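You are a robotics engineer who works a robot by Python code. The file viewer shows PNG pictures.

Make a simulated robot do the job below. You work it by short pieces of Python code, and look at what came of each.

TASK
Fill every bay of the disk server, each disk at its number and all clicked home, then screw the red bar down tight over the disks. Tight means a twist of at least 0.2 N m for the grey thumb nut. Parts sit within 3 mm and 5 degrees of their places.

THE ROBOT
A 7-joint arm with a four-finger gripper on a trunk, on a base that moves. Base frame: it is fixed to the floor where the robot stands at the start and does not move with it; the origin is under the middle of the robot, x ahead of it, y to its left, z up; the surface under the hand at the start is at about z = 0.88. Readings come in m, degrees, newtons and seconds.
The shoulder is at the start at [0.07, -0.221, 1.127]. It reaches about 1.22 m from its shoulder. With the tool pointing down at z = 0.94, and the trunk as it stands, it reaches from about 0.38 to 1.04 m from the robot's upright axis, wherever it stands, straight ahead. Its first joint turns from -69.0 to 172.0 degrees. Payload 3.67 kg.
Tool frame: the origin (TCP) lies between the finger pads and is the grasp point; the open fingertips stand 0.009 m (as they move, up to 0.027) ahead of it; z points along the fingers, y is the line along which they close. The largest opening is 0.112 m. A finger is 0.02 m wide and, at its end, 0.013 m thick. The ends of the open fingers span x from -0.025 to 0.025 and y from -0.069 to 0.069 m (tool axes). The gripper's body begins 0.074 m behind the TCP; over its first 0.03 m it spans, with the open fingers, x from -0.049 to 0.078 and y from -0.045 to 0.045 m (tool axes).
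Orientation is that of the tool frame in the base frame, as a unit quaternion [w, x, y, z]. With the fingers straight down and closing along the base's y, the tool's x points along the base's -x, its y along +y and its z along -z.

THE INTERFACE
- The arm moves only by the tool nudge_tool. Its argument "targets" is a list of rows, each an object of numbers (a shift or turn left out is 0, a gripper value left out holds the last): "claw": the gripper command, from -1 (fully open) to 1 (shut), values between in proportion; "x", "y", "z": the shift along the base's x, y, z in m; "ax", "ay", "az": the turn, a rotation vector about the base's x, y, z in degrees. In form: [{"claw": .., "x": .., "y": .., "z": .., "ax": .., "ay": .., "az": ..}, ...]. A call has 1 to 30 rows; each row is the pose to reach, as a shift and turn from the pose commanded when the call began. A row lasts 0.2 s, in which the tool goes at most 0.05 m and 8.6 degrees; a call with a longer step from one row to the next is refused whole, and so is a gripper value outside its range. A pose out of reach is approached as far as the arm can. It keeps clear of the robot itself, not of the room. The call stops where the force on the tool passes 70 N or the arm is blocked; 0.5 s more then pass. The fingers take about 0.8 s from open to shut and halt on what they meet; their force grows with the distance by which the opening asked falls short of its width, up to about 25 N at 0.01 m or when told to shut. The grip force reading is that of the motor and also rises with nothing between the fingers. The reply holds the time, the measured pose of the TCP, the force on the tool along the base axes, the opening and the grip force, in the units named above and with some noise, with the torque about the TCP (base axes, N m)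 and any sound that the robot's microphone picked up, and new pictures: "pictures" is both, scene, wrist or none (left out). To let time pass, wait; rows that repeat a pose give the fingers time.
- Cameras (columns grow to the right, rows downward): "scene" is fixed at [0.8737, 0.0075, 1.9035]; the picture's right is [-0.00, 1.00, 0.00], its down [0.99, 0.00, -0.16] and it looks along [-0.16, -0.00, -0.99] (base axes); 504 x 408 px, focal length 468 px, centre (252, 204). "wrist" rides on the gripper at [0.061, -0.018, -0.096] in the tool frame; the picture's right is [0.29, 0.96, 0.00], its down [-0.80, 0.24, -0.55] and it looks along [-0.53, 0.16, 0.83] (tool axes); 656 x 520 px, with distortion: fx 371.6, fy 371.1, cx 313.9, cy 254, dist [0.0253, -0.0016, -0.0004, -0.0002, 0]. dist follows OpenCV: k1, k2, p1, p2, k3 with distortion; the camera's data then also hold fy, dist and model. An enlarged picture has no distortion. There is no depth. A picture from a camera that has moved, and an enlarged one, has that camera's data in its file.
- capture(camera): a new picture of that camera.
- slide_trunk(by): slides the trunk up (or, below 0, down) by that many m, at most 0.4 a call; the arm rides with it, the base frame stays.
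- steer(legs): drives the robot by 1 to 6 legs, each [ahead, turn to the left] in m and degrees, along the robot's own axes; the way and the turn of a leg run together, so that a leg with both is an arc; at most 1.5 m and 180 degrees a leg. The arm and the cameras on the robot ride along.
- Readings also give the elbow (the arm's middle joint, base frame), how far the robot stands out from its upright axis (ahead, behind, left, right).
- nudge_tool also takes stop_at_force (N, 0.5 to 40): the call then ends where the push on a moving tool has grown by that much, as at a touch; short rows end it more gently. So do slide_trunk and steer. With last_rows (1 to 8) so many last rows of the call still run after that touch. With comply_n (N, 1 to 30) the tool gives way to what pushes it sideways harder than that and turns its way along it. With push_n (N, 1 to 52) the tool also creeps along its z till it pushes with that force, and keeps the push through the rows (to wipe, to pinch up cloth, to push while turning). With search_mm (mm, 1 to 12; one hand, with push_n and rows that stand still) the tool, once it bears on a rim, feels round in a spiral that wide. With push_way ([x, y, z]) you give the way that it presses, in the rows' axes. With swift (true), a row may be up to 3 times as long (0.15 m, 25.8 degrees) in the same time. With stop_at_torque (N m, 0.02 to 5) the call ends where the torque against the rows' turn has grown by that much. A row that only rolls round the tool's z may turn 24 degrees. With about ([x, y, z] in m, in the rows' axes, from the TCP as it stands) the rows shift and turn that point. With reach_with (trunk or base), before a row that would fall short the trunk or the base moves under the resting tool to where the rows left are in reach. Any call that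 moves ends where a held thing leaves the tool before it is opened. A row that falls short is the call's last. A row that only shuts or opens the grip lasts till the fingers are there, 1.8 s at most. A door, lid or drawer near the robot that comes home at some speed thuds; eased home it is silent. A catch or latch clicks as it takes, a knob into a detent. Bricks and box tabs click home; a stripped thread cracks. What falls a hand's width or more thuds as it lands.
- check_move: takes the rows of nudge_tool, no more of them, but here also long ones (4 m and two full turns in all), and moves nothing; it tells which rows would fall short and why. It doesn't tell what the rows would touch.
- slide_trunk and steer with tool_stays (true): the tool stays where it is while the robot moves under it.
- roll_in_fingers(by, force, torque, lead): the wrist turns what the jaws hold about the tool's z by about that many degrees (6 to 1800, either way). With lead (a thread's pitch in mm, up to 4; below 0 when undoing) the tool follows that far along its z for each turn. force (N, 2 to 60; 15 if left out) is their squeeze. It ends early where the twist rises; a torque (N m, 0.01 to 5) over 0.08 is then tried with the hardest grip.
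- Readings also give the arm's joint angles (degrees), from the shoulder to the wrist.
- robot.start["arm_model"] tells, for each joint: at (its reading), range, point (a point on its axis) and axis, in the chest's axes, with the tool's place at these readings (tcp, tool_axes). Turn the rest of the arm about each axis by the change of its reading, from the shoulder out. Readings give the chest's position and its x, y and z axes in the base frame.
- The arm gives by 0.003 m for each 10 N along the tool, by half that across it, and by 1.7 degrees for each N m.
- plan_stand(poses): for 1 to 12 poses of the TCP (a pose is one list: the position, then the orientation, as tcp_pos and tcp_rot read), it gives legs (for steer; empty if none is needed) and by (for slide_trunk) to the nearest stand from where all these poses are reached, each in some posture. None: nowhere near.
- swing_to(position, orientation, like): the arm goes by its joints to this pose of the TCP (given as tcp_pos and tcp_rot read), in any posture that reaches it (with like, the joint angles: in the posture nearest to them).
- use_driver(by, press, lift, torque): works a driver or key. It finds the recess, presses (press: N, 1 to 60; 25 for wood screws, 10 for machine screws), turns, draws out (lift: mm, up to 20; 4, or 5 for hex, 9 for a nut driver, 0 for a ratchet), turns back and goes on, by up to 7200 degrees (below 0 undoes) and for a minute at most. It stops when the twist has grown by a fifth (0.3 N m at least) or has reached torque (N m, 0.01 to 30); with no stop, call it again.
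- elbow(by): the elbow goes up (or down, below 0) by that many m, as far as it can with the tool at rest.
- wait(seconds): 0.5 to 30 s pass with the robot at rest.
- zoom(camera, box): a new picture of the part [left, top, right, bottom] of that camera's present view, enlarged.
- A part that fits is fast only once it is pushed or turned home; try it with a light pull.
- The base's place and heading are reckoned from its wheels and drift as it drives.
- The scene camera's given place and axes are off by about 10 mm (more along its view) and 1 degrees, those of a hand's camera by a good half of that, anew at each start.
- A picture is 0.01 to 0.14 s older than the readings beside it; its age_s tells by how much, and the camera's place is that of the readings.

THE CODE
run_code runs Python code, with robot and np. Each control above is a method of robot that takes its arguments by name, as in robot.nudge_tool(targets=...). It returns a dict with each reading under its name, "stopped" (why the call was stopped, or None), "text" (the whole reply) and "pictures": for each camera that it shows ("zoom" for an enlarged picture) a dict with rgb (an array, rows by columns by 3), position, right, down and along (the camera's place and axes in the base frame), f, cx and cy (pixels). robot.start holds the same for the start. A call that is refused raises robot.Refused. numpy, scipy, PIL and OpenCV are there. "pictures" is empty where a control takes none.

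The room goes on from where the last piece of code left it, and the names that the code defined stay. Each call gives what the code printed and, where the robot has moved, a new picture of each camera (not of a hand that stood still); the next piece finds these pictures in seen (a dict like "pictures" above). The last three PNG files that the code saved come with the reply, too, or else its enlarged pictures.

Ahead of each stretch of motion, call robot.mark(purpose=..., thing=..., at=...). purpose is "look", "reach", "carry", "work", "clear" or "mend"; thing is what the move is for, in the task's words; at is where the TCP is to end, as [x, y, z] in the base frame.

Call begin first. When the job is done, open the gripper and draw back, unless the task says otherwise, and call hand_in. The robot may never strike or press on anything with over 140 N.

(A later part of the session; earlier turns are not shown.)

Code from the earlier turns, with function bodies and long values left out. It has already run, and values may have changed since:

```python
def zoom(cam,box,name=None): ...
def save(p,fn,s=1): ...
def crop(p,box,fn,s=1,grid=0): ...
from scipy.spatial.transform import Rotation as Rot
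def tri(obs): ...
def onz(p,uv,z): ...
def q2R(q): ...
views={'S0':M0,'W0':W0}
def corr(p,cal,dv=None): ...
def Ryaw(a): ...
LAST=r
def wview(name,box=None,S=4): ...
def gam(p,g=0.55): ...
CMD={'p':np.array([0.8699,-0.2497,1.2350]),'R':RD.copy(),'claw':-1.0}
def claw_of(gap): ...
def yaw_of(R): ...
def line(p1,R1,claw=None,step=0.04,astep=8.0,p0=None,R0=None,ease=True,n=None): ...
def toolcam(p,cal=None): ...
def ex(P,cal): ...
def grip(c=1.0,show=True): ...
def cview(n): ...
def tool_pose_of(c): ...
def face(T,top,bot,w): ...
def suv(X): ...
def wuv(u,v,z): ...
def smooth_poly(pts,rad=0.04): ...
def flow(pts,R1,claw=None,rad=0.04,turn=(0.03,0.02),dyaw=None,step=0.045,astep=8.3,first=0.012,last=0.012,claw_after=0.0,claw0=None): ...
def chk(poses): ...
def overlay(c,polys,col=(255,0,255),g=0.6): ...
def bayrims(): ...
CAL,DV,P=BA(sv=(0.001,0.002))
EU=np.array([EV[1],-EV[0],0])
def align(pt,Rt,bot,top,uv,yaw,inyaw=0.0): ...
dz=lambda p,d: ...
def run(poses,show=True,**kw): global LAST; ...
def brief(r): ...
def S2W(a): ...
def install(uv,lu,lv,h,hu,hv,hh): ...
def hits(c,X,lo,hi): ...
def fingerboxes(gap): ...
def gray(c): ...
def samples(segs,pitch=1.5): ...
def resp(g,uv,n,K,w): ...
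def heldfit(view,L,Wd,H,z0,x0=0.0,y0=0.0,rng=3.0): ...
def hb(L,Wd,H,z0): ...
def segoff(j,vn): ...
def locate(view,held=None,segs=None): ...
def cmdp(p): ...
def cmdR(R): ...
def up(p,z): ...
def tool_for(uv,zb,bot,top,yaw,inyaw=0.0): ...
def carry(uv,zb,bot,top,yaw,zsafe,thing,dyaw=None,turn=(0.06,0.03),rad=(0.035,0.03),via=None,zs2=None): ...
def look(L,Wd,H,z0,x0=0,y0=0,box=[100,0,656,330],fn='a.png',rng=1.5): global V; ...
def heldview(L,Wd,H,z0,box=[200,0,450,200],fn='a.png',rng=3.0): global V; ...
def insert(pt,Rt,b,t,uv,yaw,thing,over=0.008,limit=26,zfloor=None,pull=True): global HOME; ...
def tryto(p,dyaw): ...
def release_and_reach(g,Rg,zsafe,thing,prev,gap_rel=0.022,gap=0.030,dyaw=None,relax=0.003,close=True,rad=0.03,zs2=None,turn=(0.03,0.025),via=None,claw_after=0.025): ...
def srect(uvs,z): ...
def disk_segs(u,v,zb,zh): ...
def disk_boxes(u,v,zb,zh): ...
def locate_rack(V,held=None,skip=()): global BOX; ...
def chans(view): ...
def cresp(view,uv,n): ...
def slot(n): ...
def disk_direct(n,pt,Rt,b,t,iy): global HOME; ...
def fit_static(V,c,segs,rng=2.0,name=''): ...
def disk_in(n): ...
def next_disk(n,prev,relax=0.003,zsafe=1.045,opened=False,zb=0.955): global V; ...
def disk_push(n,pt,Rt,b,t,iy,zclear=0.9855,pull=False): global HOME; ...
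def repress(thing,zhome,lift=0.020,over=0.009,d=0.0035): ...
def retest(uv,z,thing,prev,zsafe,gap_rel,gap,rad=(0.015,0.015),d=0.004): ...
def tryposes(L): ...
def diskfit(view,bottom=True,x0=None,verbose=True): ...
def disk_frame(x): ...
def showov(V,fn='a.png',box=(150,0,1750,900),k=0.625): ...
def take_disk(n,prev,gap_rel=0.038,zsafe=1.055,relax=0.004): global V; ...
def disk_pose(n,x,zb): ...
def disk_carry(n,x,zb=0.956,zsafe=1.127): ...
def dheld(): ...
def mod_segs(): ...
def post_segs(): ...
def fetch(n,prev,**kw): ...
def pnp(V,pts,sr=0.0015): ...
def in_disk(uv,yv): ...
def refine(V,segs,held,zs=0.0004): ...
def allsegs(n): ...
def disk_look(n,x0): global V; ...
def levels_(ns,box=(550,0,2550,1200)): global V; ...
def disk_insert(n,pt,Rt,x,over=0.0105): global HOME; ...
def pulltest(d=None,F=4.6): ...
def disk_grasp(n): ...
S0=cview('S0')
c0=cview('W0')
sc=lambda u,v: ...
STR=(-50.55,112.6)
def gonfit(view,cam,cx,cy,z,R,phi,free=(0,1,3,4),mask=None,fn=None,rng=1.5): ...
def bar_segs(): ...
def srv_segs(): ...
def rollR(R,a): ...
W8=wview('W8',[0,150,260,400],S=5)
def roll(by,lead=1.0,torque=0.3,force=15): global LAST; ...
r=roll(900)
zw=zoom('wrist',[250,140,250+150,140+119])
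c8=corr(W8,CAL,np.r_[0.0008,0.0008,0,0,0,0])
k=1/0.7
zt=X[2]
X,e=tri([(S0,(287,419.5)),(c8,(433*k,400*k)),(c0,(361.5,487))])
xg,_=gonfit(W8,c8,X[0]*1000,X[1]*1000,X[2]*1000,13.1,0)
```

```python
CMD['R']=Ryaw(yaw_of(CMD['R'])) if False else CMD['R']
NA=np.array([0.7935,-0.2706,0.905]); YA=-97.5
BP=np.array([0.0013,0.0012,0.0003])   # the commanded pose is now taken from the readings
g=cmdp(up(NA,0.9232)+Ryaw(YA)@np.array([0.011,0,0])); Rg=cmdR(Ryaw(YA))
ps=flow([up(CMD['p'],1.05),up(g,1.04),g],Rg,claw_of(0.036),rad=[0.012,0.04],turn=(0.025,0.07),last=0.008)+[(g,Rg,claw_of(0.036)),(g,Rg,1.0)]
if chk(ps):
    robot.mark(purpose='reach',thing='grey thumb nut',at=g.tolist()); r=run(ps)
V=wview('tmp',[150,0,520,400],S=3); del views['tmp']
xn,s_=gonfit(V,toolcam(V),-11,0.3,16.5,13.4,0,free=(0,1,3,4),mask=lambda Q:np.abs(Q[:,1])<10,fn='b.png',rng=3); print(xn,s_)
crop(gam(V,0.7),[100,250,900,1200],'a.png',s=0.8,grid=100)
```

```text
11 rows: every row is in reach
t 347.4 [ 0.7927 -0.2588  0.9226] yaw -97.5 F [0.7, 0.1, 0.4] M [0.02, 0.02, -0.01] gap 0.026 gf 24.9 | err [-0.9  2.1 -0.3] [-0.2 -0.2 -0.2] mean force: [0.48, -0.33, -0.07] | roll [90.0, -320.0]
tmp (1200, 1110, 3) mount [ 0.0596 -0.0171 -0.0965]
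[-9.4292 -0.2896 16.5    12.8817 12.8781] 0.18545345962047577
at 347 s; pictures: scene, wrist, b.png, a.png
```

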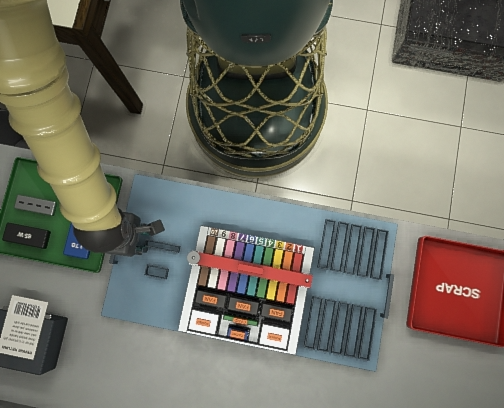

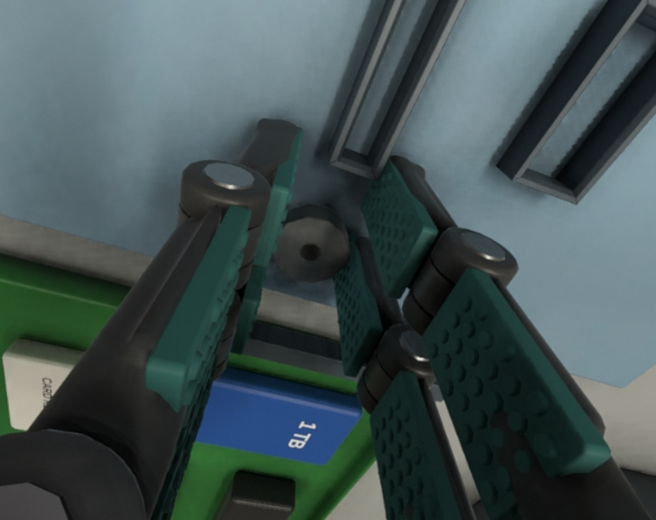

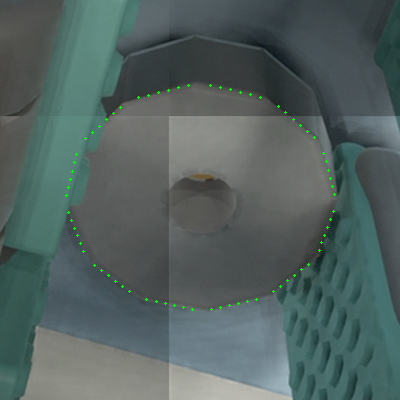

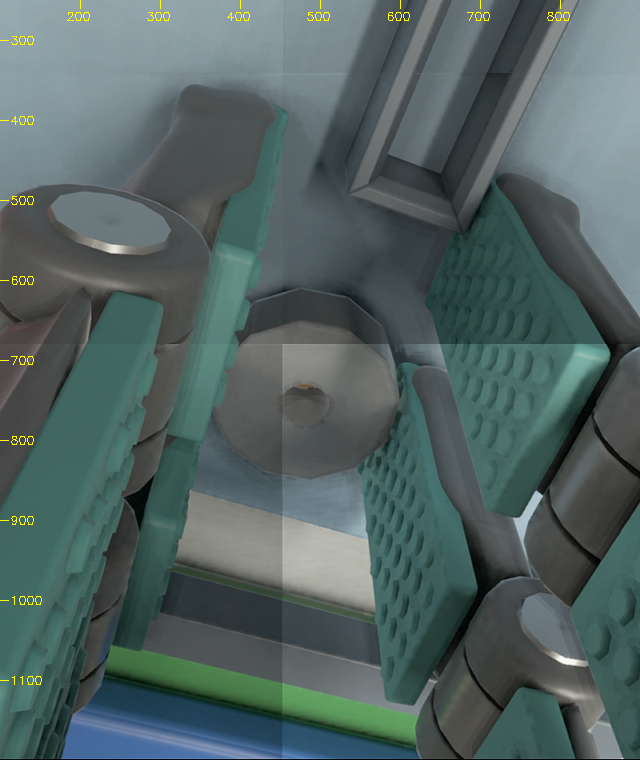

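```python
NUT=np.array([-10.5,0.0,31.0])/1000; YN=66.0
BP=np.array([0.0006,0.0025,0.0002])
pw=cmdp(wuv(*STR,1.007)-Ryaw(YN)@NUT); Rw=cmdR(Ryaw(YN))
ps=flow([up(CMD['p'],1.062),up(pw,1.062),pw],Rw,None,rad=[0.045,0.02],turn=(0.07,0.02),dyaw=YN-YA,last=0.008)
if chk(ps):
    robot.mark(purpose='carry',thing='grey thumb nut',at=dz(pw,-0.013).tolist()); r=run(ps)
nutbox=[((-25,-14,16),(4,14,32))]
V=wview('tmp',[0,0,656,440],S=3); del views['tmp']
pt,Rt=locate(V,nutbox,segs=srv_segs()+post_segs()+bar_segs()); showov(V,box=(0,0,1968,1320),k=0.55)
xn,s_=gonfit(V,toolcam(V),-10.5,0,18.2,13.1,0,free=(0,1,3,4),mask=lambda Q:np.abs(Q[:,1])<10,fn='b.png',rng=1.2); print(xn,s_)
print('true-cmd',(pt-CMD['p'])*1000,'true-read',(pt-np.array(LAST['tcp_pos']))*1000,'tilt',np.degrees(Rot.from_matrix(Rt@Ryaw(yaw_of(Rt)).T).as_rotvec()),'nut',suv(pt+Rt@NUT),STR)
```

```text
24 rows: every row is in reach
t 352.7 [0.8768 0.088  1.0369] yaw 66.2 F [0.0, -0.3, -0.3] M [-0.03, 0.0, -0.02] gap 0.026 gf 24.9 | err [ 0.5 -0.1 -0.9] [ 0.2 -0.  -0. ] roll [130.0, -180.0]
tmp (1320, 1968, 3) mount [ 0.0613 -0.0176 -0.0969]
locate: 455/549 pts rms 1.11 px dv [ 1.42 -0.03 -0.59] [-0.02 -0.05 -0.02]
[-10.3934  -0.1537  18.2     13.0435  11.5697] 0.2381310909986496
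true-cmd [ 1.6888 -0.097  -0.4924] true-read [ 1.1724 -0.0413  0.4076] tilt [ 0.2405 -0.1321  0.0001] nut [ -48.9409  110.4037 1006.3581] (-50.55, 112.6)
at 353 s; pictures: scene, wrist, a.png, b.png
```

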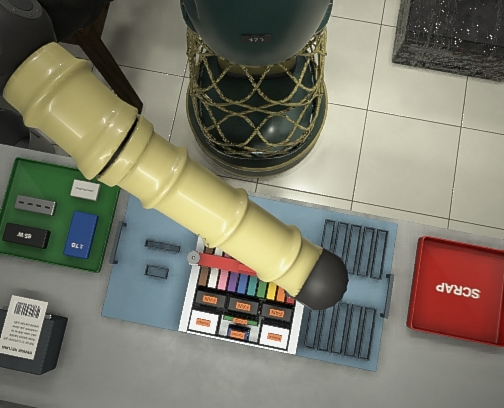

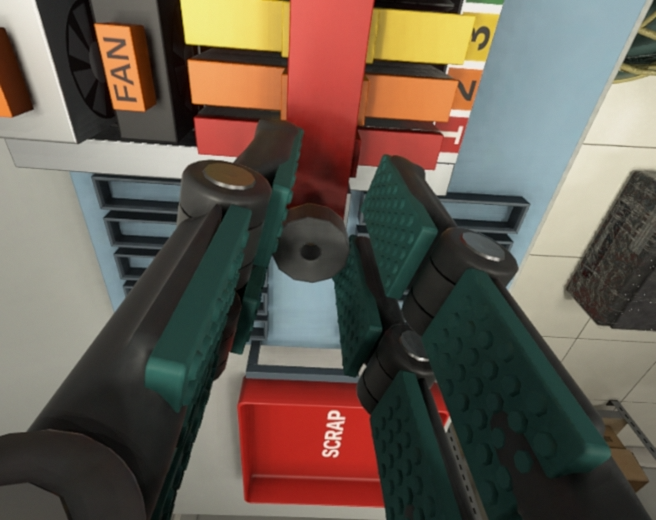

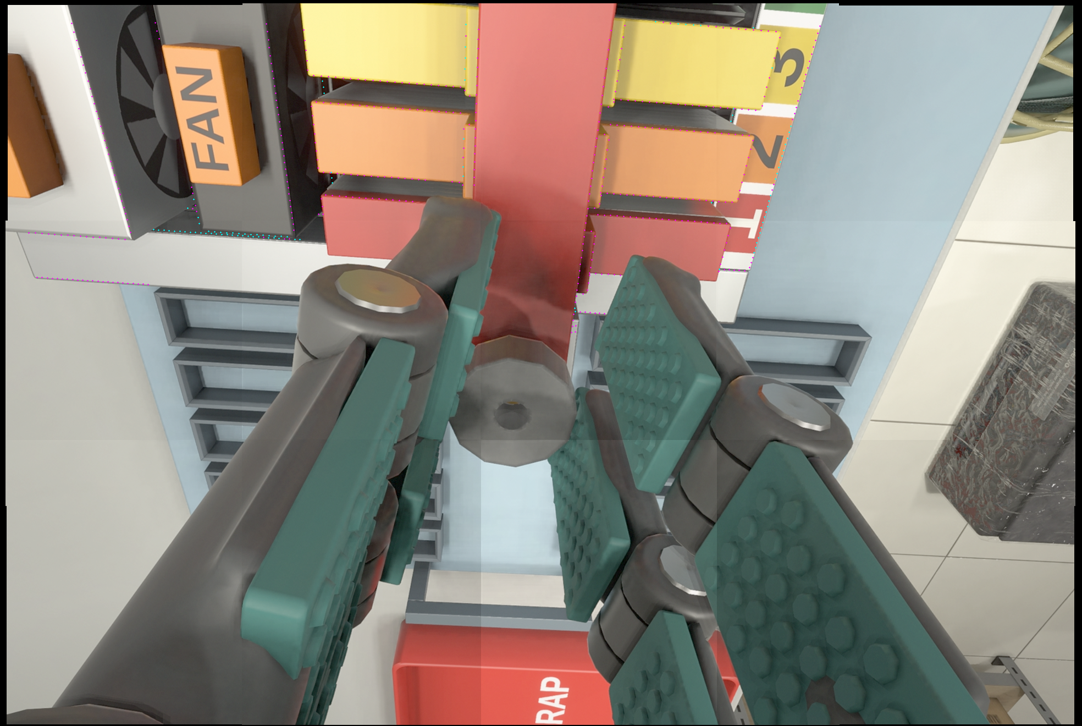

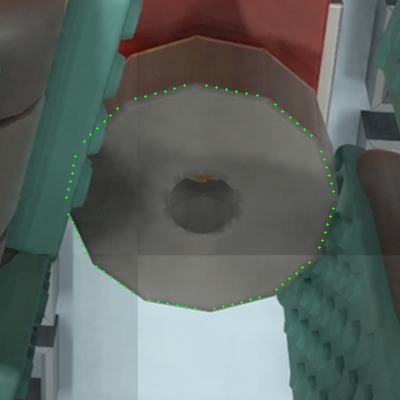

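```python
NUT=np.array([-10.4,-0.05,31.0])/1000
Rw=Ryaw(yaw_of(Rt)); pa=CMD['p']+(wuv(*STR,0)-(pt+Rw@NUT))*[1,1,0]; Ra=Rw@Rt.T@CMD['R']
robot.mark(purpose='carry',thing='grey thumb nut',at=dz(pa,-0.013).tolist())
r=run([(dz(pa,-0.001),Ra,None)]+line(dz(pa,-0.016),Ra,None,p0=dz(pa,-0.001),R0=Ra,step=0.0015,ease=False),stop_at_force=5)
zw=zoom('wrist',[250,180,250+130,180+103]); save(gam(zw,0.7),'a.png')
```

```text
t 355.0 [0.8754 0.0902 1.0279] yaw 66.0 F [2.4, 0.6, -1.5] M [0.04, -0.09, -0.04] gap 0.026 gf 24.6 | err [ 0.2 -0.6 -0.8] [ 0.2 -0.  -0.2] roll [130.0, -180.0] | stopped in row 9: force
at 355 s; pictures: scene, wrist, a.png
```

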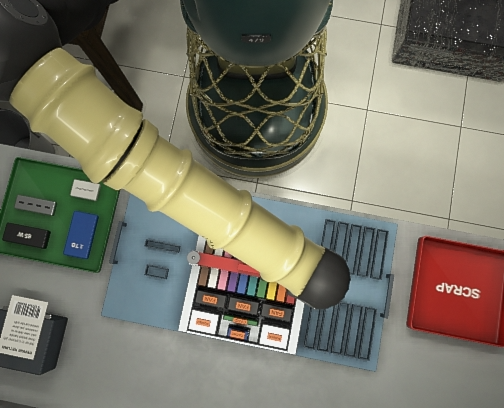

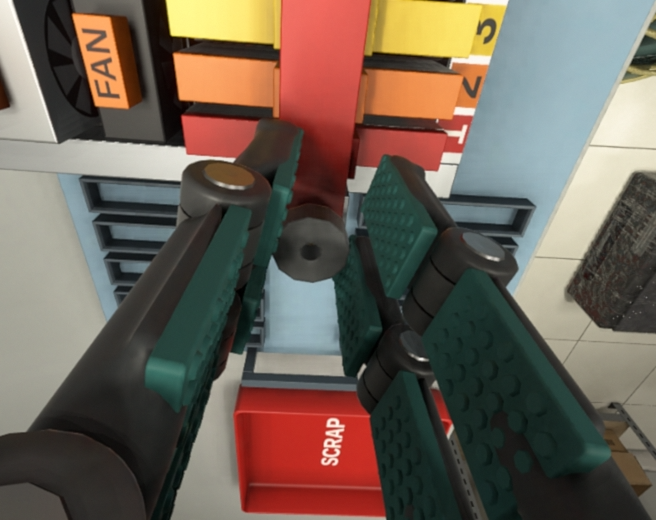

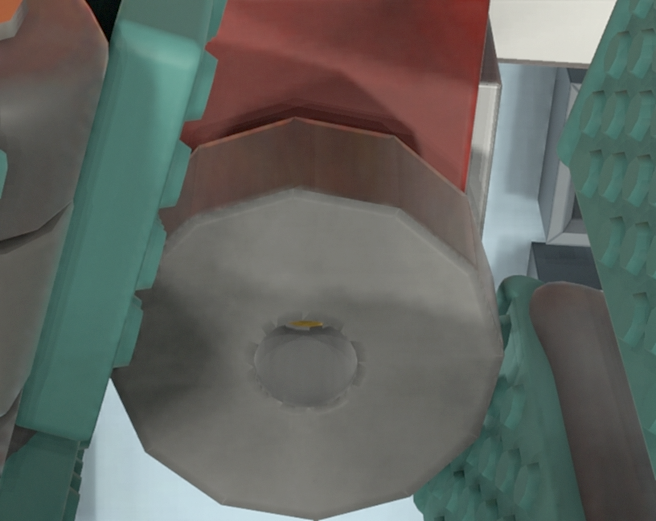

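```python
p=CMD['p']+[0.0005,0.0001,0]; R0=CMD['R'].copy()
r=run([(p,R0,None)]*3,push_n=4)
```

```text
t 355.7 [0.8754 0.0901 1.0279] yaw 65.9 F [4.1, 1.2, 4.8] M [0.05, -0.04, -0.04] gap 0.026 gf 24.9 | err [0. 0. 0.] [0. 0. 0.] mean force: [2.77, 0.86, 5.07] | roll [130.0, -180.0]
at 356 s; pictures: scene, wrist
```

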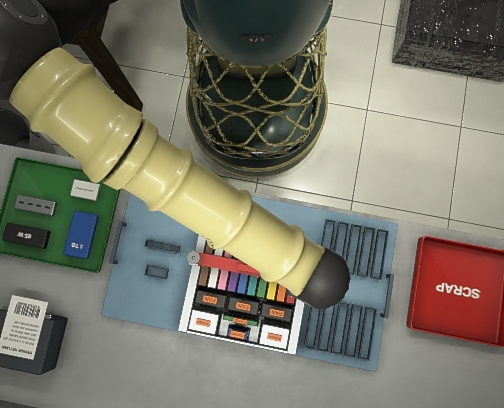

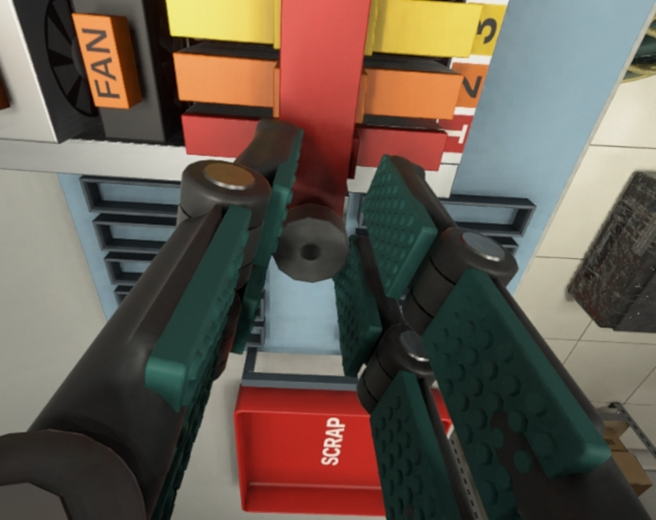

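```python
R0=Ra.copy(); CMD['R']=Ra.copy(); p0=CMD['p'].copy(); ax_=p0+[0.0005,0.0001,0]+R0@(NUT*[1,1,0])
ps=[]
for i in range(1,15):
    Ri=Rot.from_euler('z',-8*i,degrees=True).as_matrix()@R0; ps.append((ax_-Ri@(NUT*[1,1,0]),Ri,None))
if chk(ps):
    robot.mark(purpose='work',thing='grey thumb nut',at=ps[-1][0].tolist()); r=run(ps,push_n=4,stop_at_torque=0.15)
V=wview('tmp',[0,0,656,440],S=3); del views['tmp']
nutbox=[((-25,-14,16),(4,14,32))]
pt,Rt=locate(V,nutbox,segs=srv_segs()+post_segs()+bar_segs())
xn,s_=gonfit(V,toolcam(V),-10.5,0,18.2,13.1,0,free=(0,1,3,4),mask=lambda Q:np.abs(Q[:,1])<10,fn='b.png',rng=1.2); print(xn,s_)
print('nut top',suv(pt+Rt@np.array([*xn[:2],18.2])/1000),STR,'tilt',np.degrees(Rot.from_matrix(Rt@Ryaw(yaw_of(Rt)).T).as_rotvec()))
```

```text
14 rows: every row is in reach
t 358.9 [0.8721 0.1058 1.0275] yaw -45.9 F [0.9, -1.9, 3.8] M [-0.1, 0.02, 0.01] gap 0.026 gf 24.2 | err [0. 0. 0.] [0. 0. 0.] roll [0.0, -290.0]
tmp (1320, 1968, 3) mount [ 0.0605 -0.0173 -0.0965]
locate: 296/444 pts rms 1.41 px dv [ 1.59  1.42 -0.86] [-0.01 -0.02  0.05]
[-10.9226   0.4921  18.2     12.9932   8.3712] 0.24203000962734222
nut top [ -49.0041  112.7002 1009.0496] (-50.55, 112.6) tilt [ 0.3109 -0.1328  0.0004]
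at 359 s; pictures: scene, wrist, b.png
```

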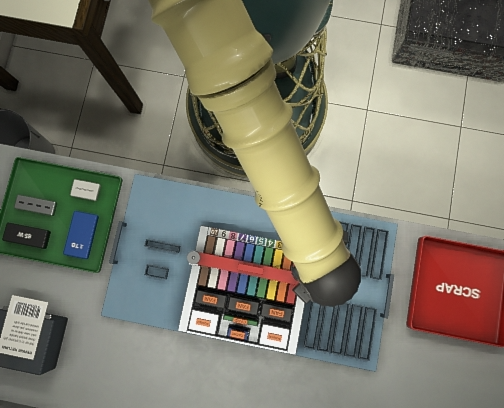

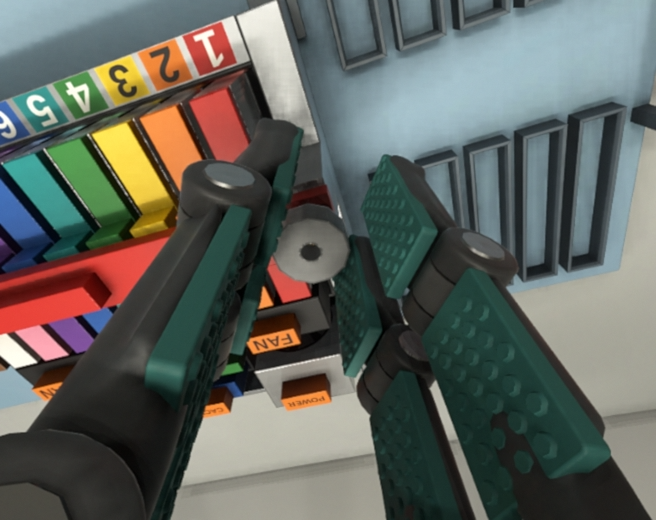

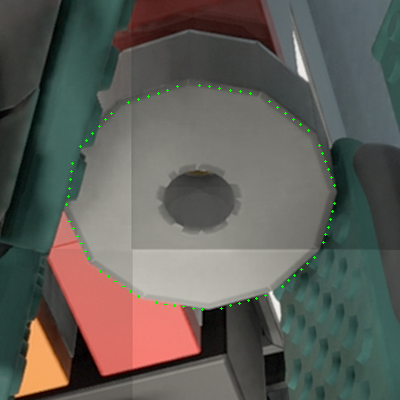

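```python
pc=up(CMD['p']+CMD['R']@np.array([-0.0109,0.0005,0])-EU*0.0006+[0,0.0003,0],1.0262)
Rc=Rot.from_euler('z',0,degrees=True).as_matrix()@Ryaw(30.0); Rc=Rot.from_rotvec(np.radians([-0.25,0.1,0])).as_matrix()@Rc
c=claw_of(0.036); p0=dz(CMD['p'],0.0)
ps=[(p0,CMD['R'],c)]+line(pc,Rot.from_rotvec(np.radians([-0.25,0.1,0])).as_matrix()@Ryaw(-25.0),c,n=3,ease=False)
R1=ps[-1][1]; ps+=[(pc,rollR(R1,-a),c) for a in(18,37,55)]; Rc=ps[-1][1]; ps+=[(pc,Rc,c),(pc,Rc,1.0)]
if chk(ps):
    robot.mark(purpose='reach',thing='grey thumb nut',at=pc.tolist()); r=run(ps)
V=wview('tmp',[150,0,520,400],S=3); del views['tmp']
xn,s_=gonfit(V,toolcam(V),0,0,16.5,13.1,0,free=(0,1,3,4),mask=lambda Q:np.abs(Q[:,1])<9,fn='b.png',rng=1.8); print(xn,s_)
```

```text
9 rows: every row is in reach
t 361.9 [0.8793 0.0989 1.024 ] yaw 30.1 F [-0.8, 1.6, 0.4] M [0.0, 0.01, 0.03] gap 0.0238 gf 25.1 | err [-0.2  0.2 -2.2] [-0.2 -0.3  0.1] mean force: [-0.35, 0.25, 0.34] | roll [80.0, -220.0]
tmp (1200, 1110, 3) mount [ 0.0599 -0.0177 -0.0974]
[-1.0701  0.2197 16.5    13.3975 25.9491] 0.21664923429489136
at 362 s; pictures: scene, wrist, b.png
```

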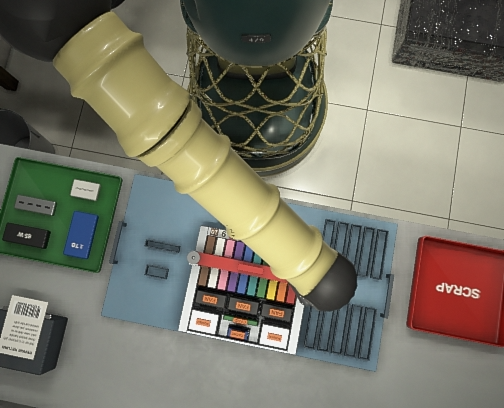

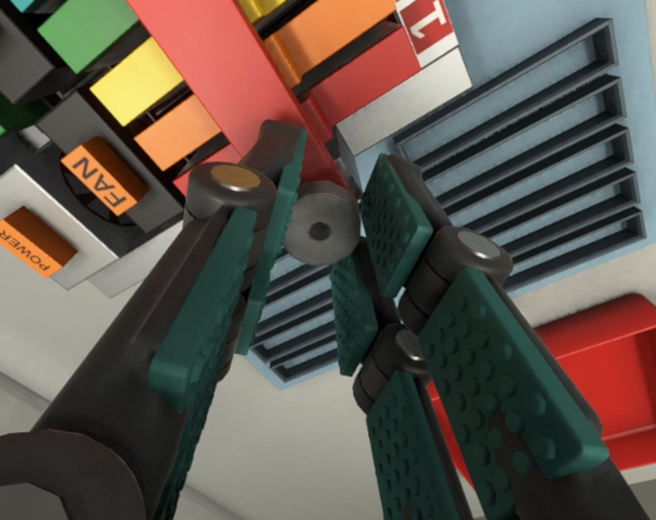

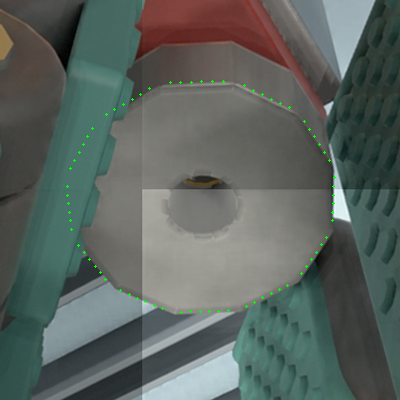

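```python
robot.mark(purpose='work',thing='grey thumb nut',at=dz(CMD['p'],-0.0035).tolist())
r=roll(1550); print(r['stopped'])
zw=zoom('wrist',[250,140,250+150,140+119]); save(gam(zw,0.7),'a.png')
```

```text
t 432.6 [0.8789 0.1007 1.0208] yaw 58.3 F [-0.6, 0.9, 0.2] M [0.02, -0.03, -0.03] gap 0.0358 gf 0.0 | err [0. 0. 0.] [0. 0. 0.] mean force: [-0.06, 0.12, -0.79] | fingers rolled: 891.0 | strokes: 7
None
at 433 s; pictures: scene, wrist, a.png
```

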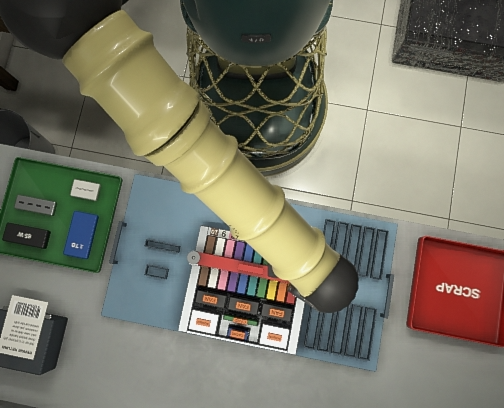

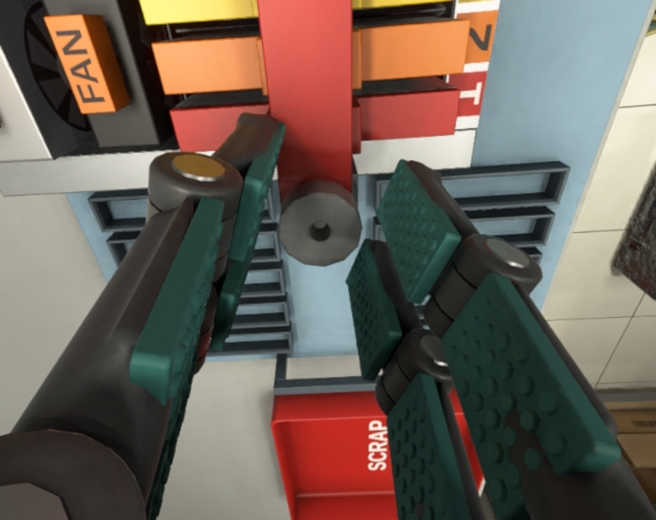

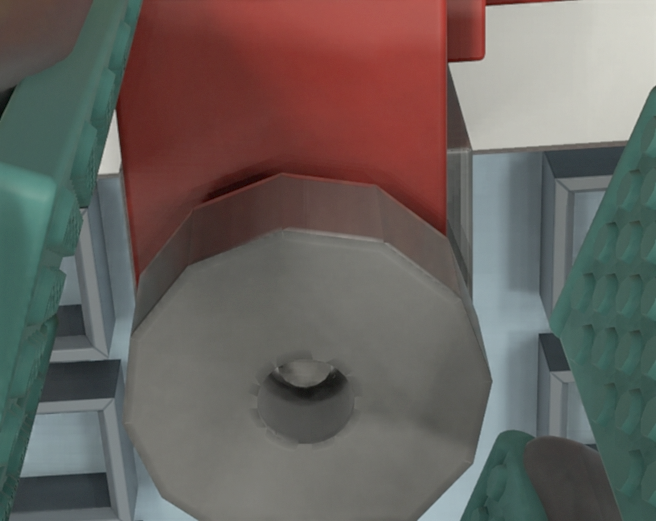

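```python
robot.mark(purpose='work',thing='grey thumb nut',at=[0.879,0.100,1.020])
r=roll(900,lead=0.5)
print(r['text'])
print('stopped:',r['stopped'])
```

```text
t 472.8 [0.879  0.1002 1.0211] yaw -174.7 F [0.0, -0.3, -0.1] M [0.01, 0.02, -0.05] gap 0.0329 gf 0.0 | err [0. 0. 0.] [0. 0. 0.] mean force: [-0.27, 0.17, 0.08] | fingers rolled: 414.0 | strokes: 5 | stopped: the twist at the wrist rose to the torque asked for
clock: 472.8
tcp_pos: [0.879, 0.1002, 1.0211]
tcp_rot: [0.002, 0.999, 0.046, -0.004]
force: [0.0, -0.3, -0.1]
mean force: [-0.27, 0.17, 0.08]
moment: [0.01, 0.02, -0.05]
finger_gap: 0.0329
gripper_force: 0.0
joint angles: [123.6, 13.3, 60.6, 96.8, -57.4, -69.4, -116.9]
elbow: [0.6881, -0.3088, 1.3949]
trunk travel left (down, up): [-0.576, 0.264]
robot x, y, heading: [0.1826, -0.0001, -0.0]
stands out: [0.787, 0.28, 0.3, 0.395]
chest position: [0.179, 0.0006, 1.1283]
chest axes: [[1.0, -0.0019, -0.0002], [0.0019, 1.0, 0.0002], [0.0002, -0.0002, 1.0]]
fingers rolled: 414.0
strokes: 5
stopped: the twist at the wrist rose to the torque asked for
stopped: the twist at the wrist rose to the torque asked for
at 473 s; pictures: scene, wrist
```

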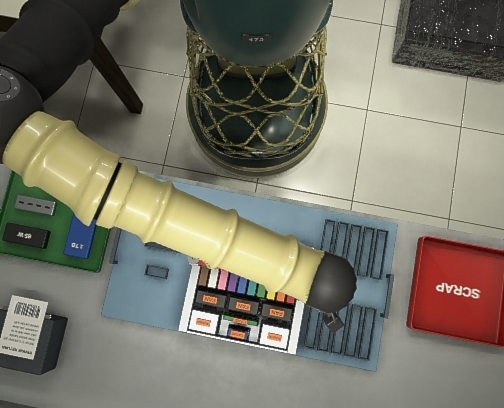

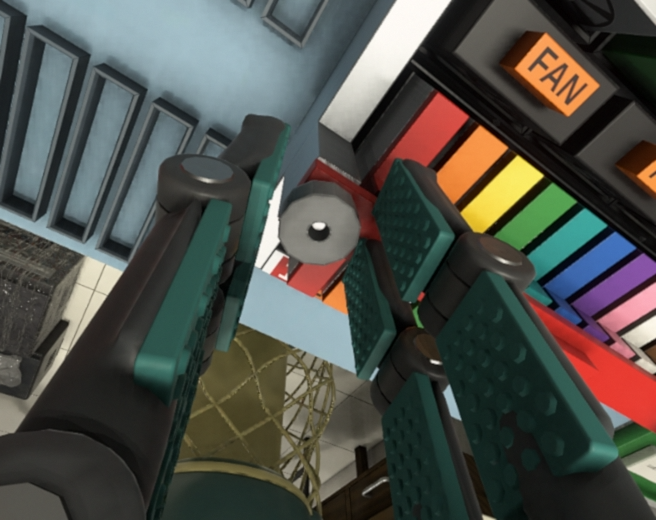

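```python
z=robot.zoom(camera='wrist',box=[240,140,420,300])
print(CMD, yaw_of(CMD['R']))
print(robot.start['tcp_pos'], robot.start['tcp_rot'])
```

```text
{'p': array([0.879 , 0.1002, 1.0211]), 'R': array([[ 0.9957,  0.0919, -0.0078],
       [ 0.0919, -0.9958, -0.0044],
       [-0.0082,  0.0036, -1.    ]]), 'claw': 0.4125000000000001} -174.72638663870669
[0.69, -0.2489, 1.2345] [0.0, 0.0, 1.0, 0.0]
at 473 s; pictures: 900_zoom.png
```

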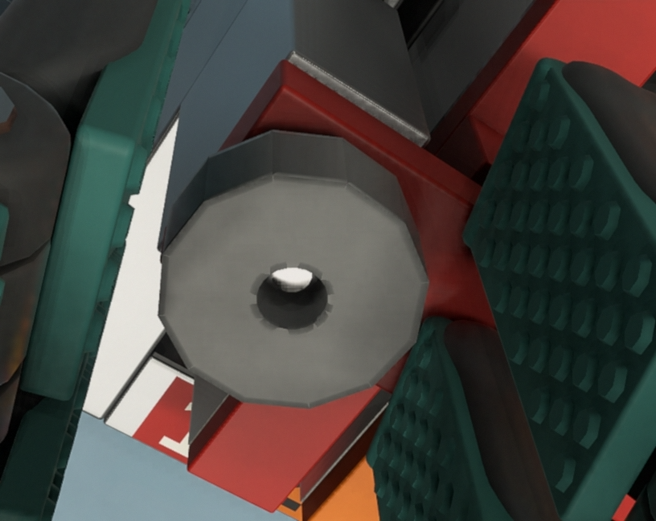

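```python
end=np.array([0.80,-0.20,1.21])
poses=flow([up(CMD['p'],1.13),end],CMD['R'],claw=-1.0,rad=0.05,claw_after=0.035,claw0=None)
if chk(poses):
    robot.mark(purpose='clear',thing='grey thumb nut',at=end.tolist())
    r=run(poses)
    print(r['stopped'])
```

```text
12 rows: every row is in reach
t 475.7 [ 0.8006 -0.201   1.2098] yaw -174.6 F [1.4, -0.2, 0.2] M [0.0, 0.05, 0.0] gap 0.1121 gf 0.0 | err [ 0.6 -1.  -0.2] [ 0.1 -0.1  0.1] roll [340.0, -50.0]
None
at 476 s; pictures: scene, wrist
```

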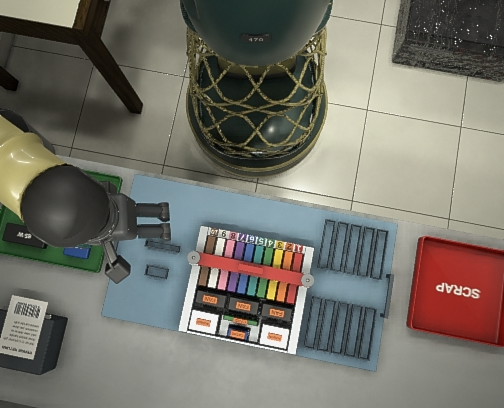

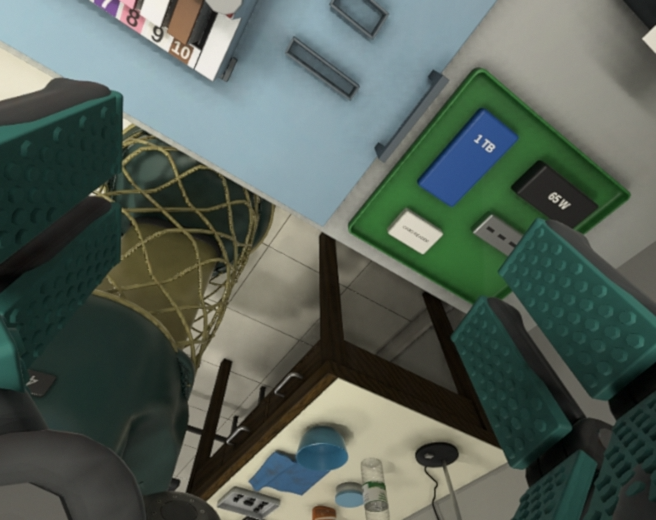

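```python
z=robot.zoom(camera='scene',box=[170,215,330,360])
z=robot.zoom(camera='scene',box=[180,220,260,290])
z=robot.zoom(camera='scene',box=[245,230,325,300])
```

```text
at 476 s; pictures: 904_zoom.png, 905_zoom.png, 906_zoom.png
```

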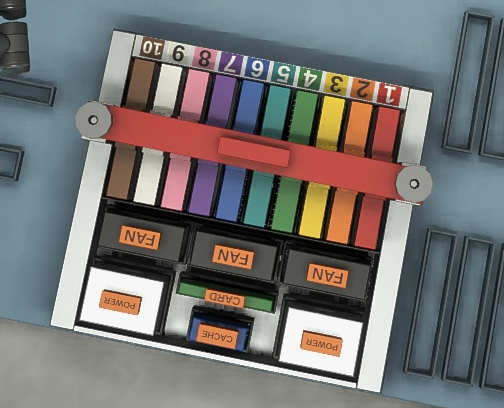

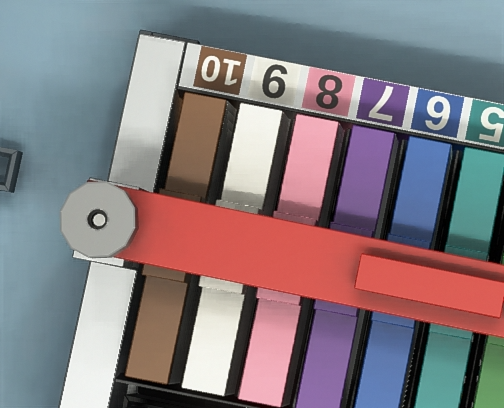

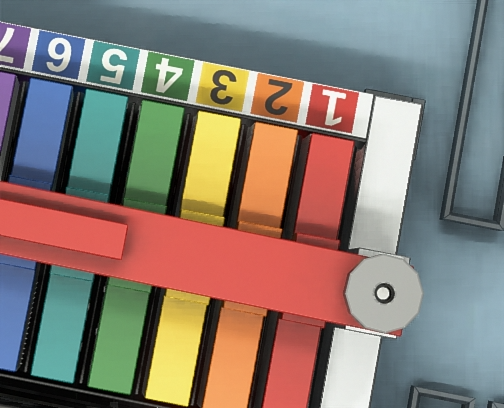

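Request:
hand_in()

```text
Handed in.
```

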